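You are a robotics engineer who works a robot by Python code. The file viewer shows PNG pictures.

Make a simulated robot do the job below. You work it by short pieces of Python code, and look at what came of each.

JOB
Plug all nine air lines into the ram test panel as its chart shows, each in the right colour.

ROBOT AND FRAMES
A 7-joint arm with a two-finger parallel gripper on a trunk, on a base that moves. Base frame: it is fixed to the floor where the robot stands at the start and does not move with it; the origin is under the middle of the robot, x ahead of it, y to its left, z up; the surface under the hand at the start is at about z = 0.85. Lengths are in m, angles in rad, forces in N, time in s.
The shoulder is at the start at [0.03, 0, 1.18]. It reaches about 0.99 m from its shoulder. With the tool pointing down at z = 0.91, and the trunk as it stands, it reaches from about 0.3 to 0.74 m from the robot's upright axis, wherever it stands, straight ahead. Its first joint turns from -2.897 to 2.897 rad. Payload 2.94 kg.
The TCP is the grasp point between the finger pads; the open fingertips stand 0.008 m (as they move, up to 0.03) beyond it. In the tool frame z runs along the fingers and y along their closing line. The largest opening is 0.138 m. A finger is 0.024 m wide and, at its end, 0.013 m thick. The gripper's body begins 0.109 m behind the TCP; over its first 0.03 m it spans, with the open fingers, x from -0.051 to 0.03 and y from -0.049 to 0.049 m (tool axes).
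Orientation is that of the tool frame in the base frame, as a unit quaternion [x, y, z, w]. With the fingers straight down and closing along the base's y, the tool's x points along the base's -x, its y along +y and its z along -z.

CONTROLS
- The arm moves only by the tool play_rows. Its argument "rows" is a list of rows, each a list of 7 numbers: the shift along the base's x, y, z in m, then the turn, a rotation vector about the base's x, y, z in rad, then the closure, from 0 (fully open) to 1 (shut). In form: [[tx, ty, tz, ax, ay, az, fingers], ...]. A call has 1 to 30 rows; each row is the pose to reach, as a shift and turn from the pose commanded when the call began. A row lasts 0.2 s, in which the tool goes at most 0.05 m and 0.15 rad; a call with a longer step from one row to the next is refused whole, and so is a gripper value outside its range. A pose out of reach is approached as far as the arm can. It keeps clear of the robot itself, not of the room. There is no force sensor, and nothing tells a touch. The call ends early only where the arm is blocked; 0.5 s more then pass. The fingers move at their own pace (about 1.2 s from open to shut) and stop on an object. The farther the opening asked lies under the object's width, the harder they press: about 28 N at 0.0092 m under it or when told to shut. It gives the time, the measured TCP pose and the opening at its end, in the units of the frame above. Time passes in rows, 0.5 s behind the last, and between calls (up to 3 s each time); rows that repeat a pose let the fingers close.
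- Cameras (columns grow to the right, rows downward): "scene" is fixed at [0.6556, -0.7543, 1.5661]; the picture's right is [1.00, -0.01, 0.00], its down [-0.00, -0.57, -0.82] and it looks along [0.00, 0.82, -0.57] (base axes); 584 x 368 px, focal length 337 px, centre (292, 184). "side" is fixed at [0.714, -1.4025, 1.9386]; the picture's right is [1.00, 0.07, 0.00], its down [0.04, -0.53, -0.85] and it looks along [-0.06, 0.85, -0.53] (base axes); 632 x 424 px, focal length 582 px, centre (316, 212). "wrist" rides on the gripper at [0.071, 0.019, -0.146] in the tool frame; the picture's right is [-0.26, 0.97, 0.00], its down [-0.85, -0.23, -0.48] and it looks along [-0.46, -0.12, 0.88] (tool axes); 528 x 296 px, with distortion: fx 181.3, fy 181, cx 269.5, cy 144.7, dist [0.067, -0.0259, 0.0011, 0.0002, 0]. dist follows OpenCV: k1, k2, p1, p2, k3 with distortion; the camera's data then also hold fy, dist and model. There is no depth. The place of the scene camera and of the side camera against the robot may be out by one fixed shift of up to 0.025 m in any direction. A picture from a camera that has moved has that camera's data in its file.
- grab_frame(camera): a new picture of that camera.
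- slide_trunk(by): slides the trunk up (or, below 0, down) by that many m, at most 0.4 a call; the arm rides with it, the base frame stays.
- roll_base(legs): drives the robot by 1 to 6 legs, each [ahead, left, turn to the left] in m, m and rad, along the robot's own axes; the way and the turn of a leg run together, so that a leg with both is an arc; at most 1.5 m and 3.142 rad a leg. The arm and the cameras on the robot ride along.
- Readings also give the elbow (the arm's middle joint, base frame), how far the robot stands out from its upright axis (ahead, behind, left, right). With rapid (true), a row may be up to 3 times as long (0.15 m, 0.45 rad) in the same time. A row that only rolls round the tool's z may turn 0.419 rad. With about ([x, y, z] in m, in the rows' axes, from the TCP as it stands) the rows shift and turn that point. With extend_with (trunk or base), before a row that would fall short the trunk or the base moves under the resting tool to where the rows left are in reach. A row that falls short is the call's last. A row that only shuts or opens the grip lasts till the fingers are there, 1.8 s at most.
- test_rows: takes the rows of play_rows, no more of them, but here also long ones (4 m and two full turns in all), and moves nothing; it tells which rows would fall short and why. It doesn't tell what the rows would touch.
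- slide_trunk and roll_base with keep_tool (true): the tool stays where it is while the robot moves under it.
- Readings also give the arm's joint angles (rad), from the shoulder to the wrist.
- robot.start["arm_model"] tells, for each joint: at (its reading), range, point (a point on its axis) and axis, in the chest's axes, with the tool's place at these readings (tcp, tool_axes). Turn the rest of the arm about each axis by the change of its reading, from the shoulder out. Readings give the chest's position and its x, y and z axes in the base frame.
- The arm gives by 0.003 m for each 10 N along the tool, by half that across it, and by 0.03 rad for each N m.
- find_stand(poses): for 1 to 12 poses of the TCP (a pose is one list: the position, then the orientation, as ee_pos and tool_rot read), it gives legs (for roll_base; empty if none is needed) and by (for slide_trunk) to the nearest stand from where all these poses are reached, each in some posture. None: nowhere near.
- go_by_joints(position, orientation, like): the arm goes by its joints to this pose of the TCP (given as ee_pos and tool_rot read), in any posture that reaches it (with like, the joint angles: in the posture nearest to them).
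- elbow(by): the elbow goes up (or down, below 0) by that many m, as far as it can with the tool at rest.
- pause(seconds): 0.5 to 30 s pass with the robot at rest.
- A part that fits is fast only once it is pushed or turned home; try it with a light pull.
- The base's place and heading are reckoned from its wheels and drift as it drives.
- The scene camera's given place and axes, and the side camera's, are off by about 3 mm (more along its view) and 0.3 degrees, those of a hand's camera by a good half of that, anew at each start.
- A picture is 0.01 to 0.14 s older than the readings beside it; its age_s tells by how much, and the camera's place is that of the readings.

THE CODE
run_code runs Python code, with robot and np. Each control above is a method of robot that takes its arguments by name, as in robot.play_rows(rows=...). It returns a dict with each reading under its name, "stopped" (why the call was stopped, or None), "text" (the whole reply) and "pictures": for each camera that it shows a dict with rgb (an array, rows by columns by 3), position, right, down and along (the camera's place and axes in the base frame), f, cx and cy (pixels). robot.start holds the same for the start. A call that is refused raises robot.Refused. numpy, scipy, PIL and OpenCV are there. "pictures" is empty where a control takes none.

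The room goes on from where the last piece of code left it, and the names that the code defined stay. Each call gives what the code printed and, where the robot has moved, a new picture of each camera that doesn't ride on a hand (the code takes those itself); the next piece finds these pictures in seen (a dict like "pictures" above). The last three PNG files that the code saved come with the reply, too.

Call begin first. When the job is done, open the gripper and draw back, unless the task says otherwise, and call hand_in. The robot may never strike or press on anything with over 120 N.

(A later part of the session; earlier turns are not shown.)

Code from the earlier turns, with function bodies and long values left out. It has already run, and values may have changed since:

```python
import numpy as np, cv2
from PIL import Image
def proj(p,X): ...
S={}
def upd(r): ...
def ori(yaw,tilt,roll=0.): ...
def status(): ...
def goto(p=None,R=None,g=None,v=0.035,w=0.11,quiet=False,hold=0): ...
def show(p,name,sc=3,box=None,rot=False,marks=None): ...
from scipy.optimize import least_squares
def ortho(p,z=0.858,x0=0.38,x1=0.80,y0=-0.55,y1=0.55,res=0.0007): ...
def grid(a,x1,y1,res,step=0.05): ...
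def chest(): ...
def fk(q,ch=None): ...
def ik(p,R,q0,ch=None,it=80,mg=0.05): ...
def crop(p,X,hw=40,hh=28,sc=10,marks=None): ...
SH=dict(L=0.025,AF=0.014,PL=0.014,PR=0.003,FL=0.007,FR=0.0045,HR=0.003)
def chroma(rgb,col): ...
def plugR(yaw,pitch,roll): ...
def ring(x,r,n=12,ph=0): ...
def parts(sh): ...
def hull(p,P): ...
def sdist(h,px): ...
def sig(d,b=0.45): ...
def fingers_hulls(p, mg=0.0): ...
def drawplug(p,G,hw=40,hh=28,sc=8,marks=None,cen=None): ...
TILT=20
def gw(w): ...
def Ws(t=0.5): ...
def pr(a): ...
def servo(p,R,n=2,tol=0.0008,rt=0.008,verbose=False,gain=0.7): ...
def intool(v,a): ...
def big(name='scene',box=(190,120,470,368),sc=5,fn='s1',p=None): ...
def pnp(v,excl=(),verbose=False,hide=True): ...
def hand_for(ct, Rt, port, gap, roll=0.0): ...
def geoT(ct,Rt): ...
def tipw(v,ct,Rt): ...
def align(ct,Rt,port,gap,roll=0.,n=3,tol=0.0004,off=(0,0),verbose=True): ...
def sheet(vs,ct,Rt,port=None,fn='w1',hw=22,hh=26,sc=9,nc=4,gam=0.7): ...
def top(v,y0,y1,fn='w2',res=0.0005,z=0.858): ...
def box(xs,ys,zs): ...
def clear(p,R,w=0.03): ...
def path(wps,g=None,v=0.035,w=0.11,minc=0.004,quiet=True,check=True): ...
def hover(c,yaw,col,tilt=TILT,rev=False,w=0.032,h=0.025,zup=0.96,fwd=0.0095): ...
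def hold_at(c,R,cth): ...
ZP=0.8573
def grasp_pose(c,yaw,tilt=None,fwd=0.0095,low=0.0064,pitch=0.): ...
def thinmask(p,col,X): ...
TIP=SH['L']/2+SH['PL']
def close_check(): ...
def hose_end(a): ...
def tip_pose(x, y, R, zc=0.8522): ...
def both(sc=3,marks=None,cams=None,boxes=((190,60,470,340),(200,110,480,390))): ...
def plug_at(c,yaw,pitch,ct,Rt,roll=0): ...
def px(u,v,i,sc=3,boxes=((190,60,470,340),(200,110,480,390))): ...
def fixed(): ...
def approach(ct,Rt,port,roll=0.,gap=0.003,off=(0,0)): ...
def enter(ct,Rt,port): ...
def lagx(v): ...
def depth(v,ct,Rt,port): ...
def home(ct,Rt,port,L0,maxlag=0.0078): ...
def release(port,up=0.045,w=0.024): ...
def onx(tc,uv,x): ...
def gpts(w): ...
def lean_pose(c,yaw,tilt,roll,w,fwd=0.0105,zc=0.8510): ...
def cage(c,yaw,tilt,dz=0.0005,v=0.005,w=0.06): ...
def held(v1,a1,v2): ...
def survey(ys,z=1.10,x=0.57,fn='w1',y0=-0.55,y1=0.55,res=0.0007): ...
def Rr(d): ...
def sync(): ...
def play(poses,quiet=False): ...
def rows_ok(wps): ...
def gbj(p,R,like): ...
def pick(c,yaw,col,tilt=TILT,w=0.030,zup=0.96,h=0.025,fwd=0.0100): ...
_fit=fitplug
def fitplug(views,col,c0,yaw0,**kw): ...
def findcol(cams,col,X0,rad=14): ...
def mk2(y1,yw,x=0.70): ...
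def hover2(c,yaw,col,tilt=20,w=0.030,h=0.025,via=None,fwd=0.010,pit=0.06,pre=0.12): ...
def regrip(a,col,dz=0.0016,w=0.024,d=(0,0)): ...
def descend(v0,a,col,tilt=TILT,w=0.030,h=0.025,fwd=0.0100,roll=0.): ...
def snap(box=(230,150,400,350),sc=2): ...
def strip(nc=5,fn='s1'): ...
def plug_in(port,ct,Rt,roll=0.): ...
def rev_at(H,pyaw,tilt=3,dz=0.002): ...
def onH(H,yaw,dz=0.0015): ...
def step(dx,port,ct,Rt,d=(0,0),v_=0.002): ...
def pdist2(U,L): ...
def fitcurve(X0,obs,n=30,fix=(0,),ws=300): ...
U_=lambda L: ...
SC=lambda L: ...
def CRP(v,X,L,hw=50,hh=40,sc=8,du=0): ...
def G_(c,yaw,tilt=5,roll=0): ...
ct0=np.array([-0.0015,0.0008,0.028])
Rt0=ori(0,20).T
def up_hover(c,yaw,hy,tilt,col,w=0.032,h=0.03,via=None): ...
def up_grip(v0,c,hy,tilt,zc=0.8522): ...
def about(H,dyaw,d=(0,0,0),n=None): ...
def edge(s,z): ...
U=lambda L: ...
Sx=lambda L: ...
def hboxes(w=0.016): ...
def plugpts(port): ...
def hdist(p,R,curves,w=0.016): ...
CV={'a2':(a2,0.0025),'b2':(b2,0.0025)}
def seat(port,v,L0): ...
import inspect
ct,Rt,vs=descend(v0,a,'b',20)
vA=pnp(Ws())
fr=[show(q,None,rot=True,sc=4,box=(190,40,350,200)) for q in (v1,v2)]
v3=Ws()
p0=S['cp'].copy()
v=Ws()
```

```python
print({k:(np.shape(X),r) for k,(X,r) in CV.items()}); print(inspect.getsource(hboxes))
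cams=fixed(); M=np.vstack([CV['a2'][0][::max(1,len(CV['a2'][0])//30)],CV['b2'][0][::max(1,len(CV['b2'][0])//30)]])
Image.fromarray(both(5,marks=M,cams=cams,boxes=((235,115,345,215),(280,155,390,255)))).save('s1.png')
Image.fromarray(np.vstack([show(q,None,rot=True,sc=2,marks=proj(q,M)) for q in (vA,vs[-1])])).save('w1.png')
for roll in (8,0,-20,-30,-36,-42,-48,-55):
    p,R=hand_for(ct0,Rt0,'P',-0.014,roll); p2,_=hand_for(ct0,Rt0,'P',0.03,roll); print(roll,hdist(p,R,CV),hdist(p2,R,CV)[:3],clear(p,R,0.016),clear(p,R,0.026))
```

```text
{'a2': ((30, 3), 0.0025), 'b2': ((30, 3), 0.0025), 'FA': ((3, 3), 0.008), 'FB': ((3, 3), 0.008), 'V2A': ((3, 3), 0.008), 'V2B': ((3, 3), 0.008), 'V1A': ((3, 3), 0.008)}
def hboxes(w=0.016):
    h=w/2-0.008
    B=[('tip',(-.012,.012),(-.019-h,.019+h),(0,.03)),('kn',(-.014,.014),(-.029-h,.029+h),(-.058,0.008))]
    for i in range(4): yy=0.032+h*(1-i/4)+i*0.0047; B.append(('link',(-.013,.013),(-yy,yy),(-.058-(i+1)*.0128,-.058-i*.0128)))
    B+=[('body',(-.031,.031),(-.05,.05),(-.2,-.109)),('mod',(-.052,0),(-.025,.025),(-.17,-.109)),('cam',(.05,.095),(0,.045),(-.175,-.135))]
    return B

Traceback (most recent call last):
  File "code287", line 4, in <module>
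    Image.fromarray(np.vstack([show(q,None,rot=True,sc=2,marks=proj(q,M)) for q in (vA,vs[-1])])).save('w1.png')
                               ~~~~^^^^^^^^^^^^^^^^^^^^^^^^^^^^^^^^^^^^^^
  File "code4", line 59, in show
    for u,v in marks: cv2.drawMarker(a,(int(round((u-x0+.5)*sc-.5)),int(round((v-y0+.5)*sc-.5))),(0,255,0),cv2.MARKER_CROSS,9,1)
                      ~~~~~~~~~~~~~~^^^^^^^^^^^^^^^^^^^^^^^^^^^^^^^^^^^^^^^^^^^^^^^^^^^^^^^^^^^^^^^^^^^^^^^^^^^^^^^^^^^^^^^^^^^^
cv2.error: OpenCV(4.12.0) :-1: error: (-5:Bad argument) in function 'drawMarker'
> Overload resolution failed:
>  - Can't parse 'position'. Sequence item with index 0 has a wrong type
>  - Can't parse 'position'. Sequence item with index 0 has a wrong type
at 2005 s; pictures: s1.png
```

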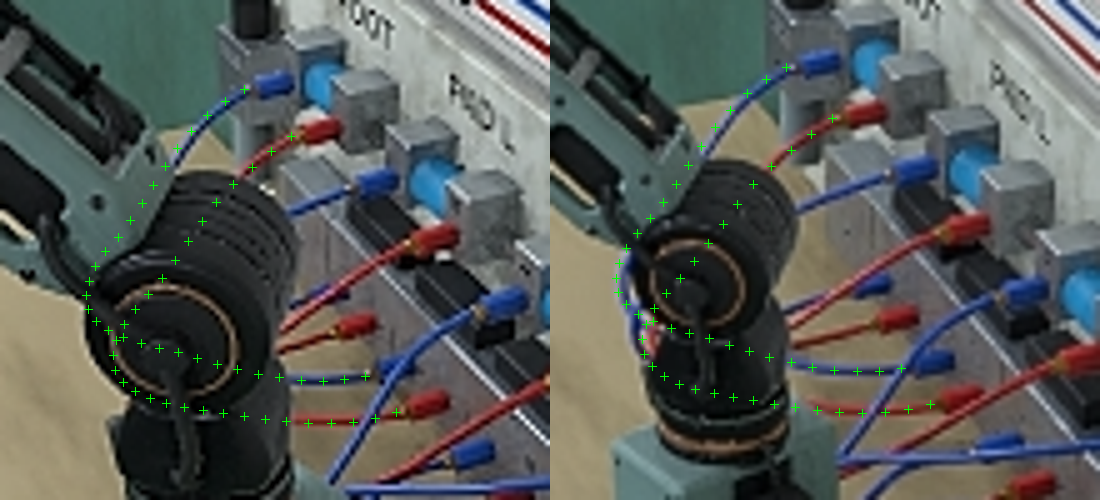

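```python
for roll in (8,0,-20,-30,-36,-42,-48,-55):
    p,R=hand_for(ct0,Rt0,'P',-0.014,roll); p2,_=hand_for(ct0,Rt0,'P',0.03,roll); print(roll,hdist(p,R,CV),hdist(p2,R,CV)[:3],clear(p,R,0.016),clear(p,R,0.026))
W=[([0.46,-0.25,1.10],ori(-60,5)),([0.48,0.1,1.12],ori(-30,10)),([0.53,0.33,1.04],ori(-20,20)),([0.57,0.34,0.97],ori(-20,20,-15))]
t=rows_ok(W); print(t); assert 'every row' in t
path(W,v=0.045); vB=pnp(Ws()); print(status())
cams=fixed()
def safe(q,M):
    d=(M-q['position'])@np.array(q['along']); U=proj(q,M); k=(d>0.03)&(np.abs(U)<700).all(1); return U[k]
Image.fromarray(both(5,marks=M,cams=cams,boxes=((235,115,345,215),(280,155,390,255)))).save('s1.png')
Image.fromarray(np.vstack([show(q,None,rot=True,sc=2,marks=safe(q,M)) for q in (vA,vB)])).save('w1.png')
```

```text
8 (-0.007, 'a2', 'link', [0.7, 0.232, 1.019]) (-0.0046, 'a2', 'link') (0.0019, 'tip') (0.0019, 'tip')
0 (-0.0043, 'a2', 'link', [0.685, 0.229, 1.013]) (-0.0062, 'a2', 'link') (0.0019, 'tip') (0.0019, 'tip')
-20 (-0.0055, 'a2', 'link', [0.685, 0.229, 1.013]) (-0.0027, 'a2', 'link') (0.0019, 'tip') (0.0019, 'tip')
-30 (-0.0019, 'a2', 'link', [0.685, 0.229, 1.013]) (0.0032, 'a2', 'link') (0.0019, 'tip') (0.0019, 'tip')
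-36 (0.0088, 'a2', 'link', [0.685, 0.229, 1.013]) (0.014, 'a2', 'link') (0.0019, 'tip') (0.0019, 'tip')
-42 (0.0199, 'a2', 'link', [0.685, 0.229, 1.013]) (0.0246, 'a2', 'link') (0.0019, 'tip') (0.0019, 'tip')
-48 (0.0313, 'a2', 'link', [0.685, 0.229, 1.013]) (0.0344, 'a2', 'link') (0.0019, 'tip') (0.0019, 'tip')
-55 (0.0445, 'a2', 'link', [0.685, 0.229, 1.013]) (0.042, 'a2', 'kn') (0.0019, 'tip') (0.0019, 'tip')
every row is in reach
t=2010.1 p=[0.5696 0.3417 0.9724] err_mm=[-0.4  1.7  2.4] roterr=[-0.005 -0.002  0.002] w=0.0397 q=[-0.64  0.96  0.2   1.06 -0.63  1.27  1.3 ]
at 2010 s; pictures: scene, side, s1.png, w1.png
```

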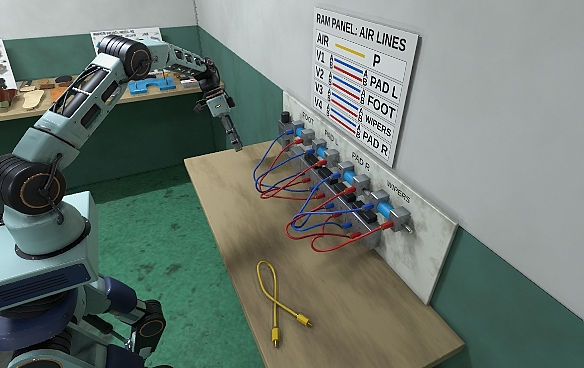

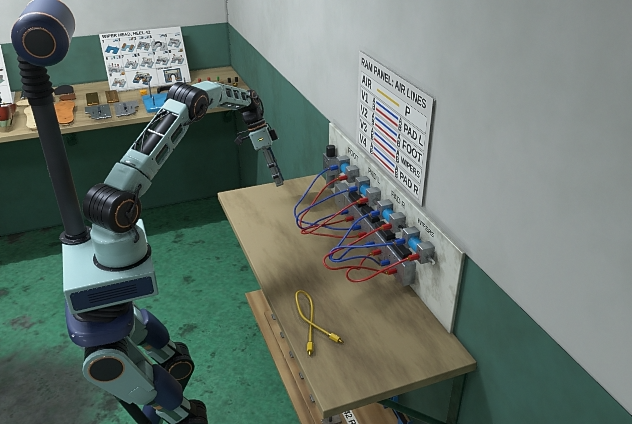

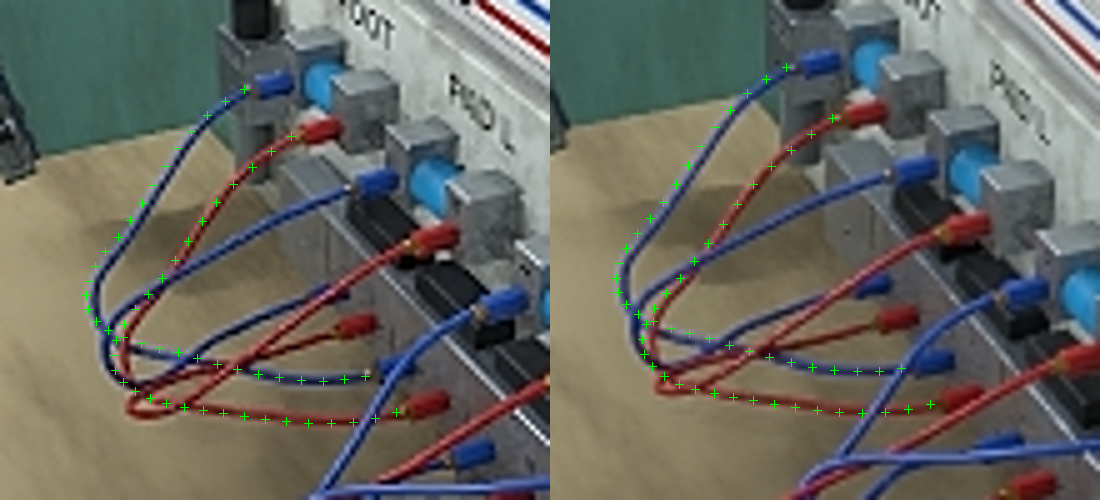

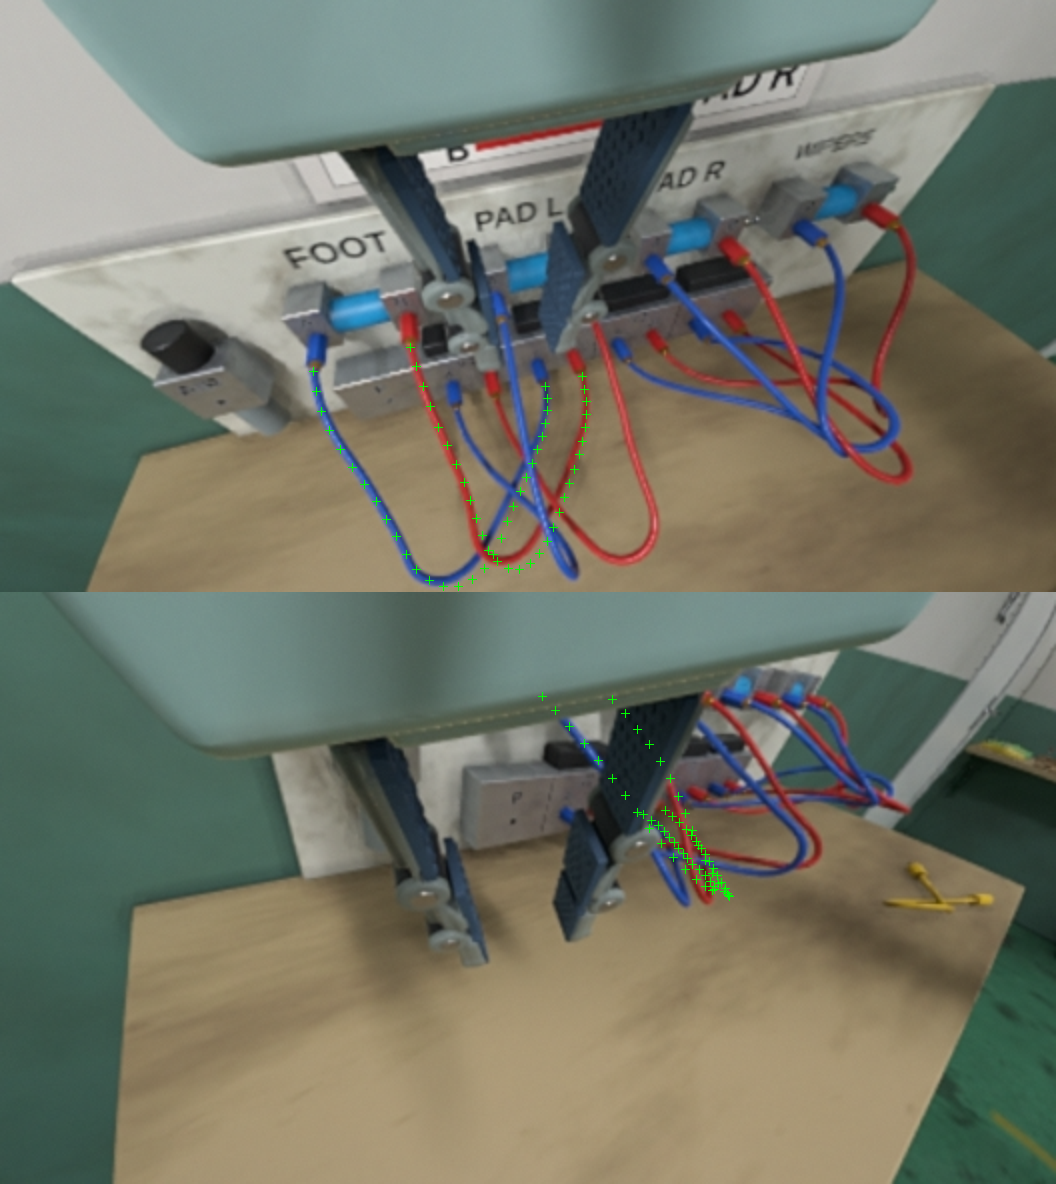

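```python
print(robot.start['arm_model'] if False else '')
for roll in (-36,-40,-45):
    W=[plug_at([0.62,0.31,0.93],0,0,ct0,Rt0,roll),plug_at([0.68,0.235,0.905],0,0,ct0,Rt0,roll),hand_for(ct0,Rt0,'P',0.005,roll),hand_for(ct0,Rt0,'P',-0.024,roll)]
    print(roll,rows_ok(W),[hdist(p,R,CV)[:3] for p,R in W],[clear(p,R,0.016) for p,R in W[:3]])
W=[plug_at([0.66,0.33,0.98],0,0,ct0,Rt0,0),hand_for(ct0,Rt0,'AIR',0.005,0),hand_for(ct0,Rt0,'AIR',-0.024,0)]
print(rows_ok(W),[hdist(p,R,CV)[:3] for p,R in W])
print(S['r']['text'])
```

```text
-36 would fall short: row 4 (row 4: the arm is stretched; short by 0.009 m and 0.0 rad; no clear posture reaches the last pose from here; it does with the base 0.1 m ahead and 0.0 to the left; it does with the tool turned by [0.209, -0.035, 0.157] rad about the base axes; with extend_with the robot looks for a place from which the rows are in reach) [(0.0895, 'a2', 'kn'), (0.0348, 'a2', 'link'), (0.0109, 'a2', 'link'), (0.007, 'FA', 'link')] [(0.0843, 'kn'), (0.0589, 'tip'), (0.0209, 'tip')]
-40 would fall short: row 4 (row 4: the arm is stretched; short by 0.02 m and 0.0 rad; no clear posture reaches the last pose from here; it does with the base 0.1 m ahead and 0.0 to the left; it does with the tool turned by [0.401, -0.035, 0.332] rad about the base axes; with extend_with the robot looks for a place from which the rows are in reach) [(0.0917, 'a2', 'kn'), (0.039, 'a2', 'kn'), (0.0186, 'a2', 'link'), (0.0142, 'FA', 'link')] [(0.0815, 'kn'), (0.0565, 'kn'), (0.0209, 'tip')]
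-45 would fall short: row 3, 4 (row 3: the arm is stretched; short by 0.008 m and 0.0 rad; no clear posture reaches the last pose from here; it does with the base 0.1 m ahead and 0.0 to the left; it does with the tool turned by [0.384, -0.017, 0.349] rad about the base axes; with extend_with the robot looks for a place from which the rows are in reach) [(0.0939, 'a2', 'tip'), (0.0431, 'a2', 'kn'), (0.027, 'a2', 'link'), (0.024, 'FA', 'link')] [(0.0781, 'kn'), (0.0531, 'kn'), (0.0209, 'tip')]
every row is in reach [(0.072, 'a2', 'kn'), (0.07, 'FA', 'kn'), (0.0691, 'FA', 'kn')]
time_s: 2010.1
ee_pos: [0.4559, 0.3695, 0.9724]
tool_rot: [-0.064, 0.974, -0.123, 0.179]
gripper_width: 0.0397
joint angles: [-0.644, 0.963, 0.201, 1.061, -0.628, 1.272, 1.3]
elbow: [0.2545, 0.1134, 1.3365]
trunk travel left (down, up): [-0.378, 0.075]
robot x, y, heading: [0.0801, -0.1766, 0.429]
stands out: [0.598, 0.283, 0.494, 0.283]
chest position: [0.0811, -0.1798, 1.1569]
chest axes: [[0.9082, 0.4186, 0.0], [-0.4186, 0.9082, 0.0], [0.0, 0.0, 1.0]]
at 2010 s; pictures: scene, side
```

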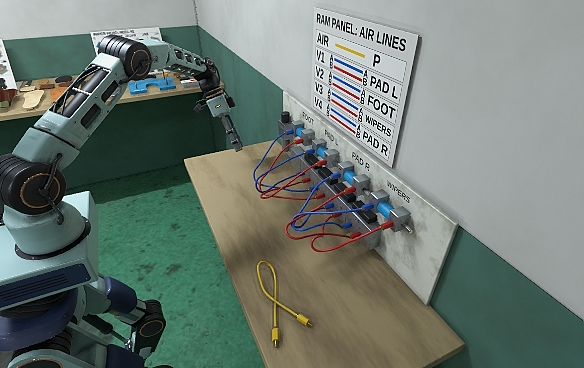

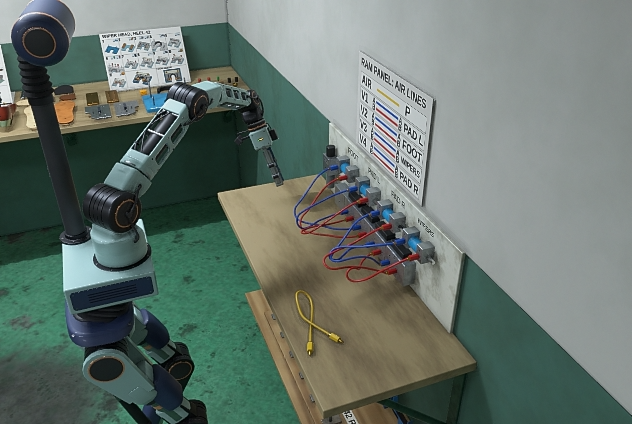

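```python
print(TILT,TIP)
def nom(tilt,fwd=0.01):
    p,R=grasp_pose(np.array([0,0,ZP]),0,tilt,fwd=fwd); return R.T@(np.array([0,0,ZP])-p),R.T
for tilt in (20,25,28,32,36):
    c_,R_=nom(tilt); print(tilt,c_)
    for roll in (-30,-35,-40,10,15):
        W=[plug_at([0.62,0.31,0.93],0,0,c_,R_,roll),hand_for(c_,R_,'P',0.005,roll),hand_for(c_,R_,'P',-0.014,roll),hand_for(c_,R_,'P',-0.035,roll)]
        t=rows_ok(W); print('   ',roll,t[:90],[hdist(p,R,CV)[:3] for p,R in W[1:3]],clear(*W[2],0.016))
```

```text
20 0.02685
20 [-0.002   0.      0.0283]
    -30 would fall short: row 4 (row 4: the arm is stretched; short by 0.005 m and 0.0 rad; no cle [(0.0006, 'a2', 'link'), (-0.0011, 'a2', 'link')] (0.0024, 'tip')
    -35 would fall short: row 4 (row 4: the arm is stretched; short by 0.018 m and 0.0 rad; no cle [(0.0098, 'a2', 'link'), (0.0078, 'a2', 'link')] (0.0024, 'tip')
    -40 would fall short: row 3, 4 (row 3: the arm is stretched; short by 0.01 m and 0.0 rad; no c [(0.0194, 'a2', 'link'), (0.017, 'a2', 'link')] (0.0024, 'tip')
    10 every row is in reach [(-0.0035, 'a2', 'link'), (-0.0064, 'b2', 'link')] (0.0024, 'tip')
    15 every row is in reach [(-0.0037, 'b2', 'link'), (-0.0084, 'b2', 'link')] (0.0024, 'tip')
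25 [-0.0014  0.      0.0292]
    -30 every row is in reach [(0.0027, 'a2', 'link'), (-0.0011, 'a2', 'link')] (0.0024, 'tip')
    -35 every row is in reach [(0.0107, 'a2', 'link'), (0.0078, 'a2', 'link')] (0.0024, 'tip')
    -40 would fall short: row 4 (row 4: the arm is stretched; short by 0.004 m and 0.0 rad; the la [(0.0198, 'a2', 'link'), (0.0169, 'a2', 'link')] (0.0024, 'tip')
    10 every row is in reach [(-0.004, 'a2', 'link'), (-0.0089, 'a2', 'link')] (0.0024, 'tip')
    15 every row is in reach [(-0.0045, 'b2', 'link'), (-0.0087, 'b2', 'link')] (0.0024, 'tip')
28 [-0.0009  0.      0.0296]
    -30 every row is in reach [(0.0038, 'a2', 'link'), (-0.0011, 'a2', 'link')] (0.0024, 'tip')
    -35 every row is in reach [(0.0118, 'a2', 'link'), (0.0075, 'a2', 'link')] (0.0024, 'tip')
    -40 every row is in reach [(0.0195, 'a2', 'link'), (0.0163, 'a2', 'link')] (0.0024, 'tip')
    10 every row is in reach [(-0.0046, 'a2', 'link'), (-0.0084, 'a2', 'link')] (0.0024, 'tip')
    15 every row is in reach [(-0.0065, 'a2', 'link'), (-0.0086, 'b2', 'link')] (0.0024, 'tip')
32 [-0.0002  0.      0.0301]
    -30 every row is in reach [(0.0038, 'a2', 'link'), (-0.0011, 'a2', 'link')] (0.0024, 'tip')
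    -35 every row is in reach [(0.012, 'a2', 'link'), (0.0073, 'a2', 'link')] (0.0024, 'tip')
    -40 every row is in reach [(0.0193, 'a2', 'link'), (0.0158, 'a2', 'link')] (0.0024, 'tip')
    10 every row is in reach [(-0.0047, 'a2', 'link'), (-0.0084, 'a2', 'link')] (0.0024, 'tip')
    15 every row is in reach [(-0.0066, 'a2', 'link'), (-0.0083, 'b2', 'link')] (0.0024, 'tip')
36 [0.0006 0.     0.0304]
    -30 every row is in reach [(0.0047, 'a2', 'link'), (-0.0009, 'a2', 'link')] (0.0024, 'tip')
    -35 every row is in reach [(0.012, 'a2', 'link'), (0.0073, 'a2', 'link')] (0.0024, 'tip')
    -40 every row is in reach [(0.0192, 'a2', 'link'), (0.0158, 'a2', 'link')] (0.0024, 'tip')
    10 every row is in reach [(-0.0052, 'a2', 'link'), (-0.0088, 'a2', 'link')] (0.0024, 'tip')
    15 every row is in reach [(-0.007, 'a2', 'link'), (-0.0083, 'b2', 'link')] (0.0024, 'tip')
at 2010 s; pictures: scene, side
```

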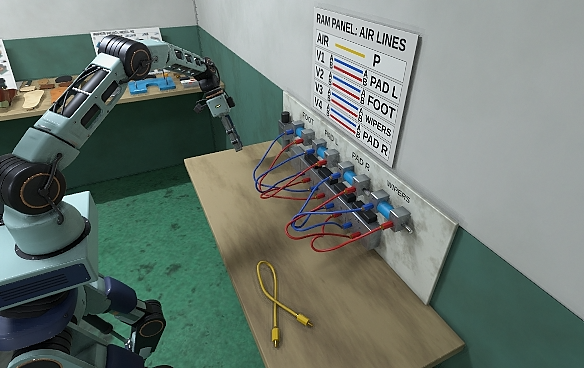

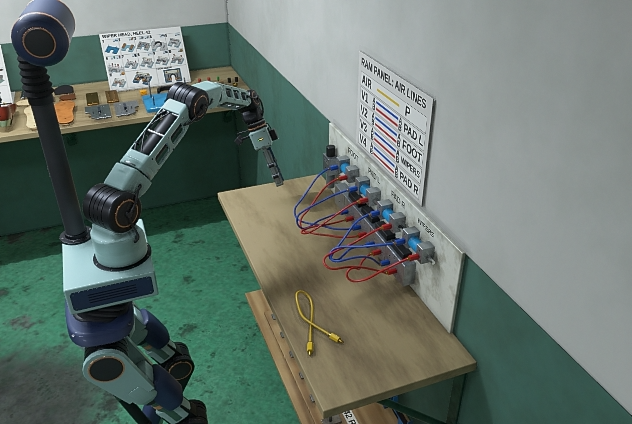

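```python
via=[([0.50,0.30,1.10],ori(-25,15)),([0.46,0.0,1.12],ori(-45,15)),([0.46,-0.28,1.04],ori(-64,22))]
v0,a,G=hover2([0.502,-0.348,ZP],-64,'y',25,via=via,pre=0.06,fwd=0.0105)
```

```text
clear at grasp (0.0321, 'kn')
c=[ 0.5025 -0.3457  0.8573] ypr=[-61.4  -0.    0. ] 0.081 t=2017.9 p=[ 0.4972 -0.3389  0.9111] err_mm=[ 0.9 -2.7  2.9] roterr=[-0.002  0.002  0.002] w=0.0293 q=[ 0.32  0.67 -0.24  1.87 -0.39  0.28  0.99]
at 2018 s; pictures: scene, side, w1.png, w2.png
```

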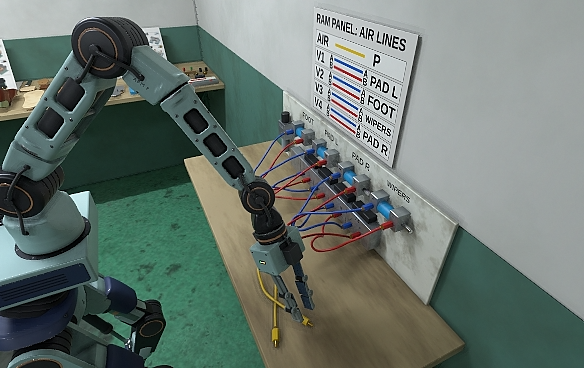

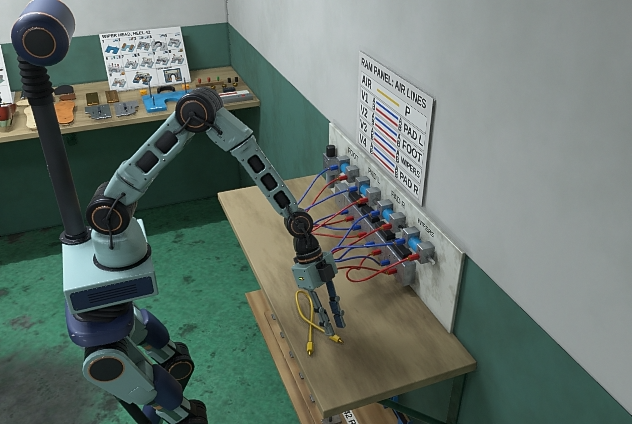

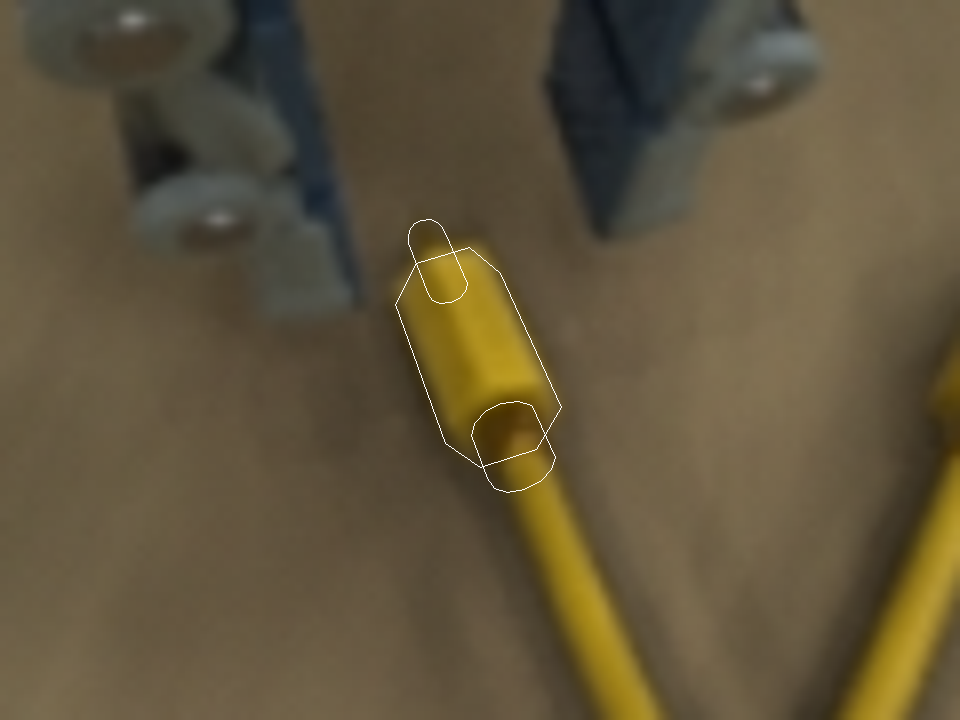

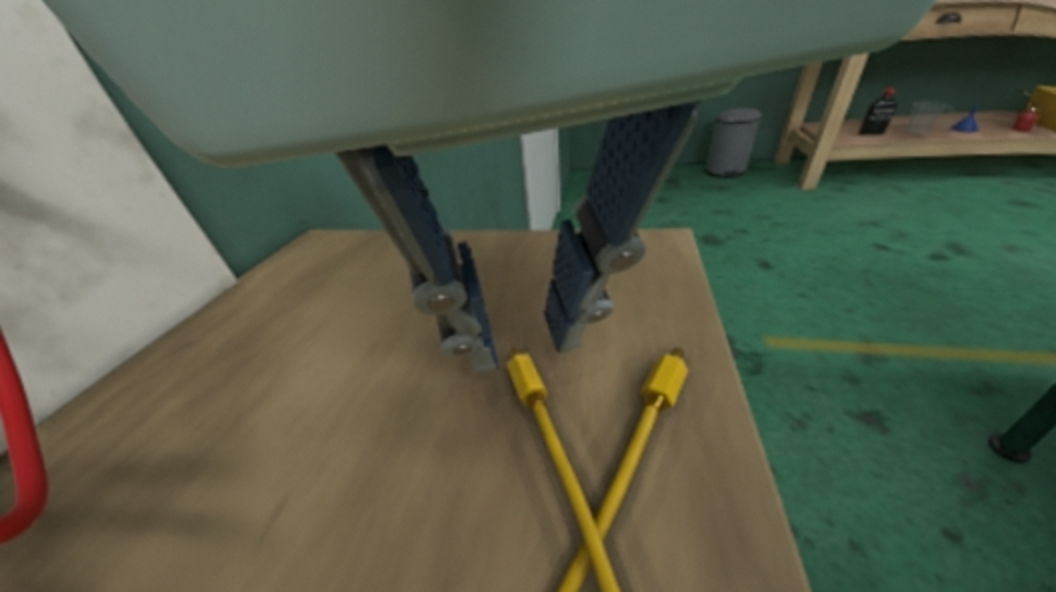

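```python
print(SH)
u,w_=np.round(proj(v0,a[:3])[0]).astype(int)
cr=v0['rgb'][w_-20:w_+20,u-18:u+18].astype(float)[::-1,::-1]
chs=[cr[...,0],cr[...,1],cr[...,2],(cr[...,1]-cr[...,2]),(cr[...,0]-cr[...,1])]
Image.fromarray(np.hstack([cv2.resize(np.uint8(255*(c-c.min())/(c.max()-c.min())),None,fx=10,fy=10,interpolation=cv2.INTER_CUBIC) for c in chs])).save('w1.png')
```

```text
{'L': 0.0257, 'AF': 0.0138, 'PL': 0.014, 'PR': 0.0029, 'FL': 0.007, 'FR': 0.0045, 'HR': 0.003}
at 2018 s; pictures: w1.png
```

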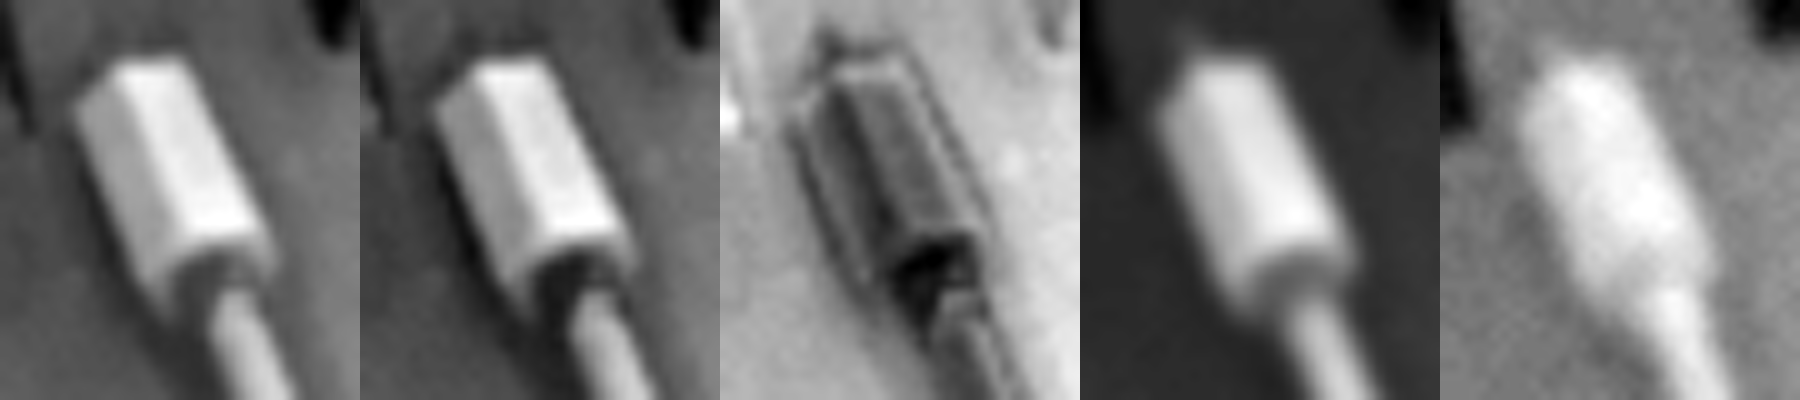

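```python
def yfit(views,a0,free=(0,1,3,5),rest=True,sd=(.01,.01,.003,.3,.1,.4),its=(1.0,0.6,0.5)):
    PP=parts(SH); a=np.array(a0,float); a0=a.copy(); free=list(free); sd=np.array(sd)
    def full(x):
        b=a.copy(); b[free]=x
        if rest: b[2]=ZP-SH['AF']/2-(np.r_[PP['body'],PP['pin']]@plugR(*b[3:6]).T)[:,2].min()
        return b
    for bl in its:
        G={k:q@plugR(*a[3:6]).T+a[:3] for k,q in PP.items()}; data=[]
        for p in views:
            h=hull(p,G['body']); mg=5; lo=np.floor(h.min(0)-mg).astype(int); hi=np.ceil(h.max(0)+mg).astype(int)
            yy,xx=np.mgrid[lo[1]:hi[1]+1,lo[0]:hi[0]+1]; px=np.c_[xx.ravel(),yy.ravel()].astype(float)
            im=p['rgb'].astype(float); c=(im[...,1]-im[...,2])[yy,xx].ravel(); d=sdist(h,px)
            keep=(d<mg)&(sdist(hull(p,G['fer']),px)>1.2)&(sdist(hull(p,G['hose']),px)>2.5)
            if 'w' in p:
                for fh in fingers_hulls(p): keep&=sdist(fh,px)>1.2
            bg=np.percentile(c[keep&(d>1.5)],50); ins=keep&(d<-1.3)
            # local inside level
            D=np.linalg.norm(px[:,None]-px[ins][None],axis=2); wgt=np.exp(-(D-D.min(1,keepdims=True))**2/2); fg=(wgt*c[ins]).sum(1)/wgt.sum(1)
            data.append((p,px[keep],np.clip((c[keep]-bg)/np.maximum(fg[keep]-bg,10),0,1)))
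        def f(x):
            b=full(x); B=PP['body']@plugR(*b[3:6]).T+b[:3]
            return np.concatenate([(sig(sdist(hull(p,B),px),bl)-al)/0.3 for p,px,al in data]+[3*(b-a0)/sd])
        so=least_squares(f,a[free],x_scale=np.r_[[1e-3]*3,[0.05]*3][free],max_nfev=30); a=full(so.x)
    return a,np.sqrt(np.mean(so.fun**2))*0.3,{k:q@plugR(*a[3:6]).T+a[:3] for k,q in PP.items()}
out=[]
for fr_,r0 in (((0,1,3),0),((0,1,3,5),0.2),((0,1,3,5),-0.2)):
    b=a.copy(); b[5]=r0; b,e,G=yfit([v0],b,fr_); print(pr(b),round(e,4)); out.append(drawplug(v0,G,20,24,14,cen=a[:3]))
Image.fromarray(np.hstack(out)).save('w1.png')
```

```text
c=[ 0.5027 -0.3468  0.8573] ypr=[-60.2  -0.    0. ] 0.0807
c=[ 0.5026 -0.3462  0.8582] ypr=[-60.8  -0.   17.2] 0.0628
c=[ 0.5026 -0.3463  0.8581] ypr=[-60.5  -0.   14.9] 0.0772
at 2018 s; pictures: w1.png
```

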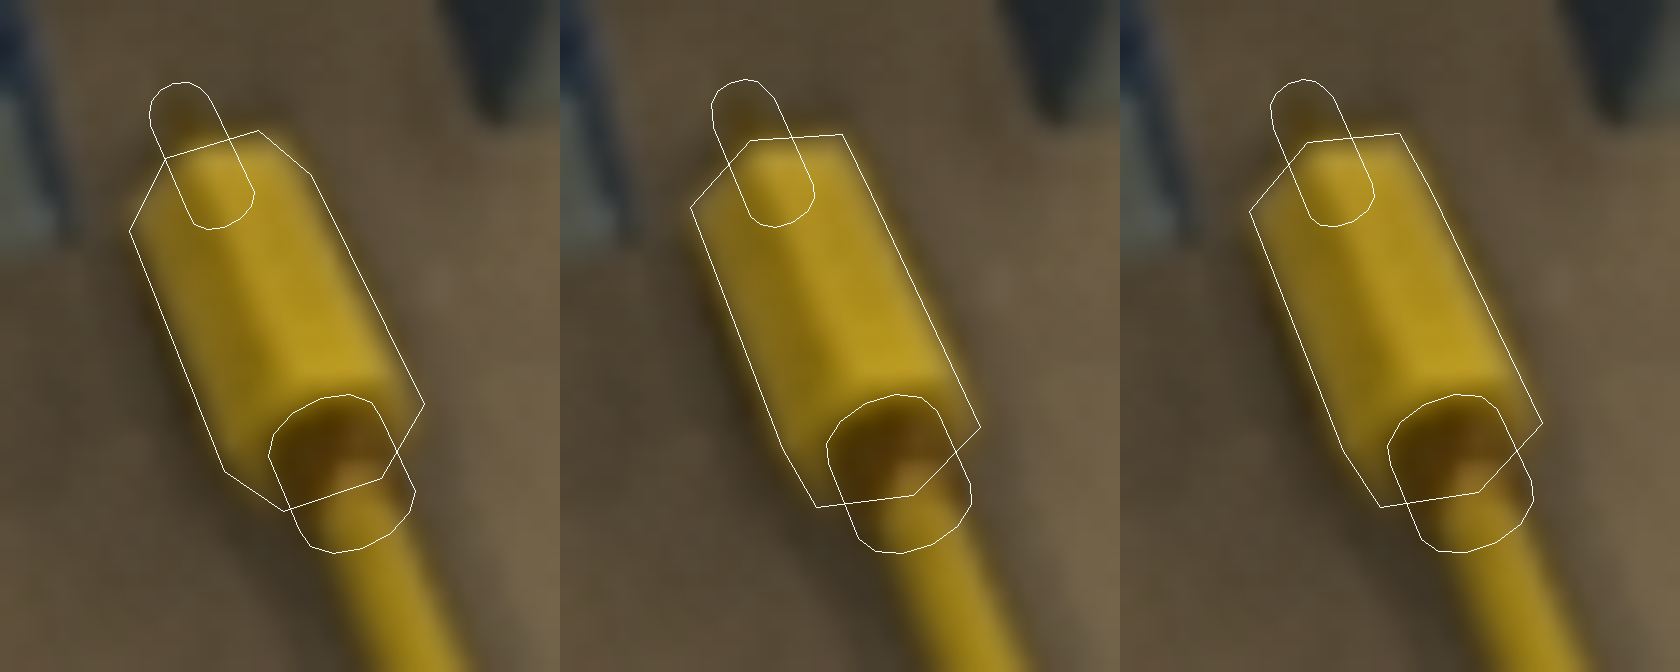

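```python
_fitplug_old=fitplug
YR=[0.25]
def fitplug(views,col,c0,yaw0,**kw):
    if col!='y': return _fit(views,col,c0,yaw0,**kw)
    a_,e,G=_fitplug_old(views,col,[c0[0],c0[1],ZP],yaw0); best=None
    for r0 in (-0.3,0.,0.3):
        b=a_.copy(); b[4]=0; b[5]=r0; r=yfit(views,b,(0,1,3,5))
        if best is None or r[1]<best[1]: best=r
    return best
a,e,G=fitplug([v0],'y',a[:3],-61); print(pr(a),e); a[2]=ZP
ct,Rt,vs=descend(v0,a,'y',25,fwd=0.0110); print(ct,Rt,status()); sheet(vs[1:],ct,Rt,sc=14); show(vs[-1],'w2',rot=True,sc=2);
```

```text
c=[ 0.5026 -0.3462  0.8582] ypr=[-60.7   0.   17.4] 0.06234580413791641
low c=[ 0.5018 -0.3453  0.8581] ypr=[-60.4   0.   15.3] 0.061 corner z 0.851 [-0.0007 -0.0004  0.0282]
closed t=2023.3 p=[ 0.4952 -0.3342  0.8829] err_mm=[-1.3 -0.2  2.9] roterr=[-0.005  0.006  0.004] w=0.0142 q=[ 0.32  0.72 -0.24  1.89 -0.41  0.2   0.97]
[-0.0007  0.0008  0.0282] [[-0.9058  0.     -0.4238]
 [ 0.      1.      0.    ]
 [ 0.4238  0.     -0.9058]] t=2023.3 p=[ 0.4952 -0.3342  0.8829] err_mm=[-1.3 -0.2  2.9] roterr=[-0.005  0.006  0.004] w=0.0142 q=[ 0.32  0.72 -0.24  1.89 -0.41  0.2   0.97]
at 2023 s; pictures: scene, side, w1.png, w2.png
```

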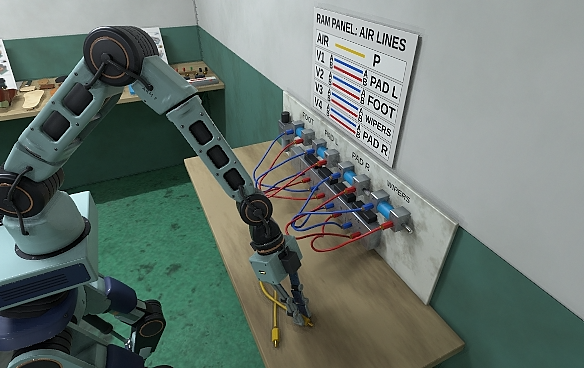

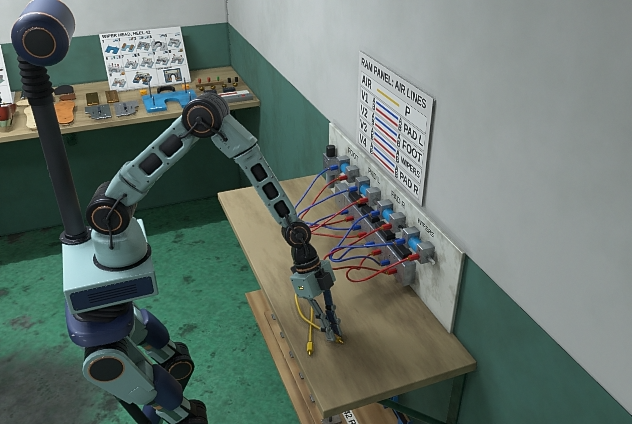

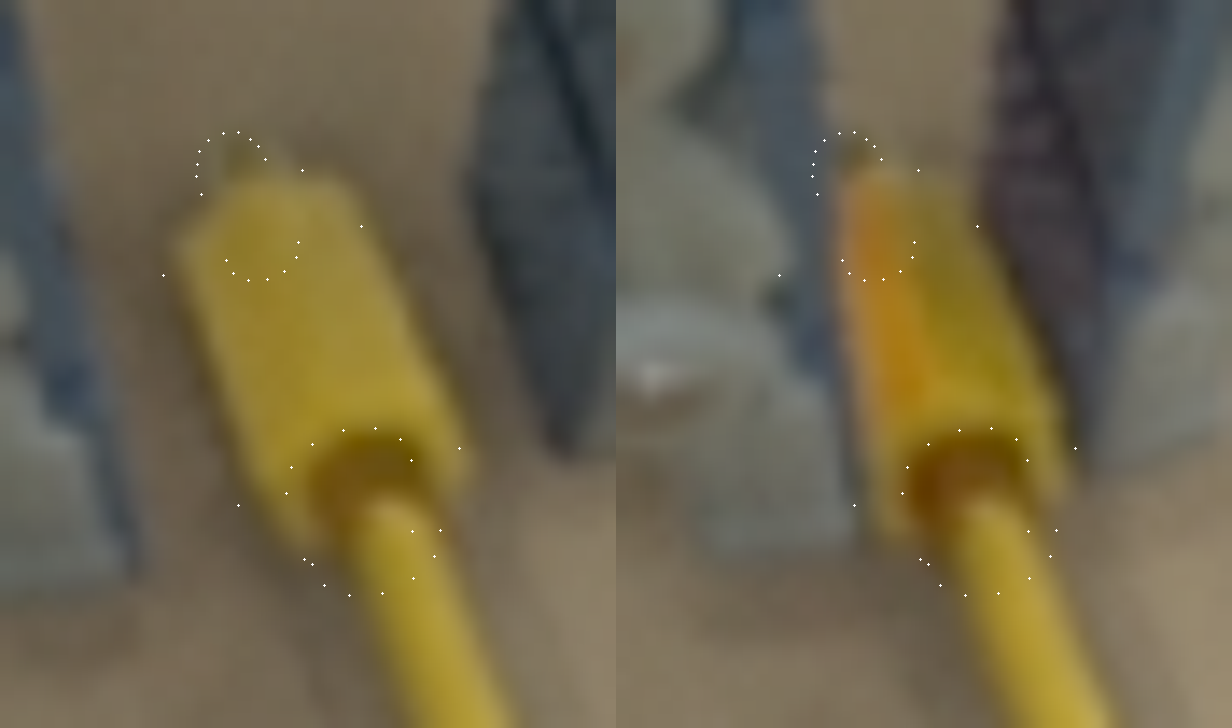

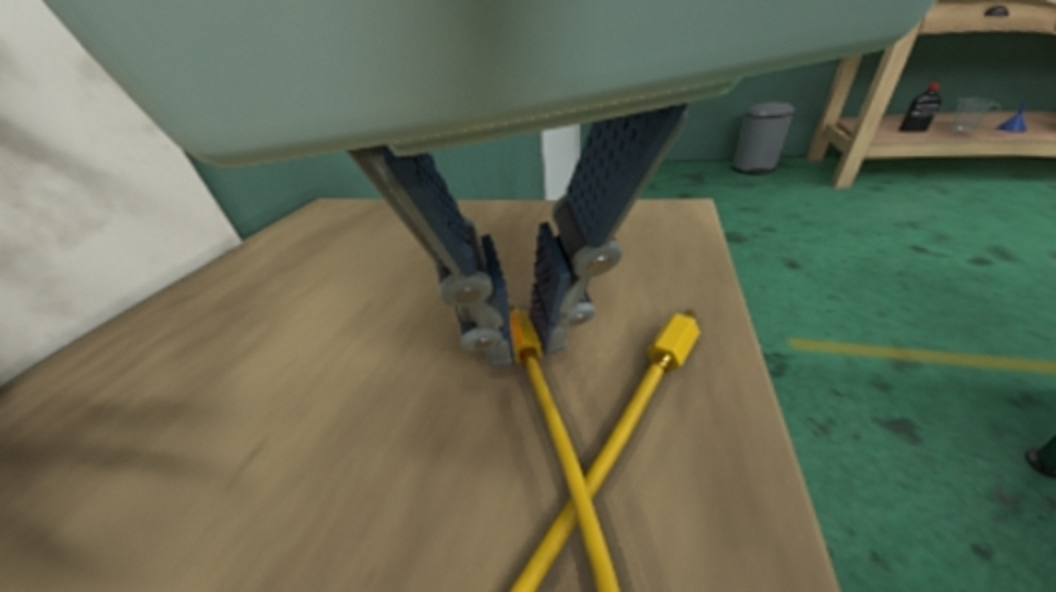

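```python
W=[plug_at([0.503,-0.346,0.89],-61,3,ct,Rt),plug_at([0.51,-0.34,0.97],-61,8,ct,Rt),plug_at([0.515,-0.33,1.05],-65,10,ct,Rt),plug_at([0.515,-0.33,1.12],-70,10,ct,Rt),plug_at([0.515,-0.33,1.18],-70,10,ct,Rt)]
t=rows_ok(W); print(t); assert 'every row' in t
ims=[]; bx=(190,150,400,368)
path(W[:1],v=0.012,minc=0.001); snap(bx)
for w_ in W[1:]:
    path([w_],v=0.02); snap(bx); print(status())
strip(5); v=Ws(); show(v,'w2',rot=True,sc=2);
```

```text
every row is in reach
t=2025.7 p=[ 0.5023 -0.3266  0.9946] err_mm=[ 0.8 -0.2  1.4] roterr=[-0.002  0.006  0.001] w=0.0142 q=[ 0.08  0.5  -0.46  1.96 -0.45  0.27  1.03]
t=2027.4 p=[ 0.507  -0.3139  1.0733] err_mm=[-0.2  1.2  0.7] roterr=[-0.005  0.003  0.004] w=0.0142 q=[-0.02  0.37 -0.5   1.91 -0.5   0.48  1.12]
t=2028.6 p=[ 0.5083 -0.3149  1.1451] err_mm=[-0.2 -0.5  2.5] roterr=[-0.005  0.001  0.006] w=0.0142 q=[-0.04  0.3  -0.5   1.78 -0.46  0.71  1.1 ]
t=2029.8 p=[ 0.5072 -0.3147  1.2041] err_mm=[-1.3 -0.2  1.5] roterr=[-0.005  0.001  0.006] w=0.0142 q=[-0.03  0.24 -0.48  1.67 -0.42  0.86  1.01]
at 2031 s; pictures: scene, side, w2.png
```

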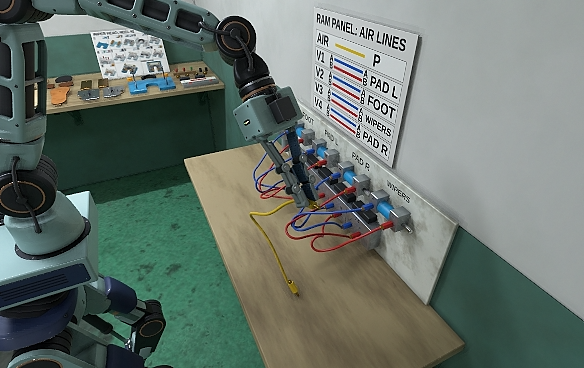

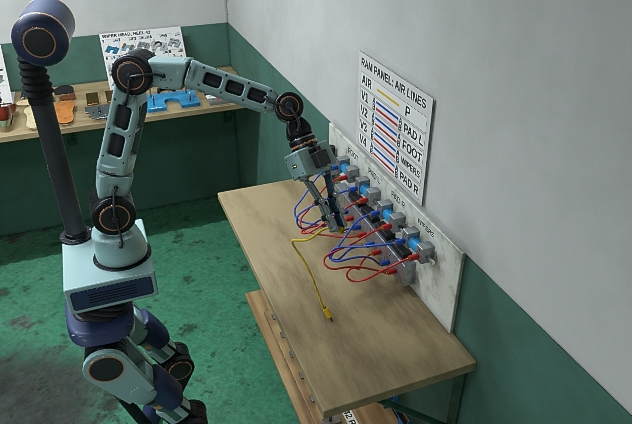

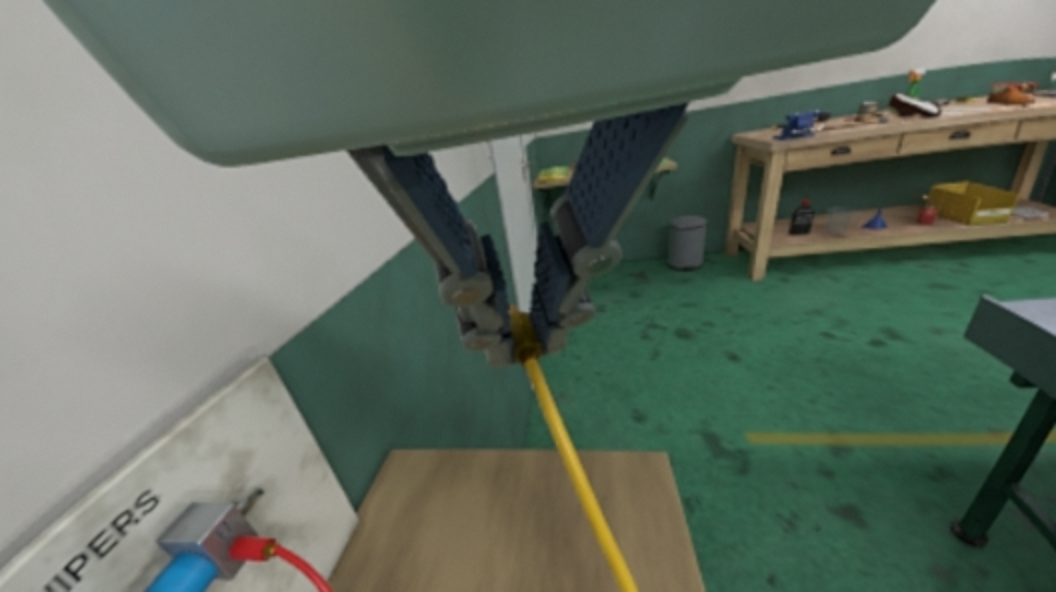

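```python
w_=plug_at([0.515,-0.32,1.235],-72,10,ct,Rt); assert 'every row' in rows_ok([w_])
path([w_],v=0.012); upd(robot.pause(seconds=1.5)); snap(bx); strip(6); print(status())
cams=fixed(); Image.fromarray(both(4,cams=cams,boxes=((200,110,380,330),(250,130,430,350)))).save('s2.png')
```

```text
t=2037.7 p=[ 0.5079 -0.3038  1.2589] err_mm=[-1.1  0.5  1.3] roterr=[-0.003  0.003  0.006] w=0.0142 q=[-0.05  0.22 -0.48  1.53 -0.42  1.03  1.  ]
at 2039 s; pictures: scene, side, s2.png
```

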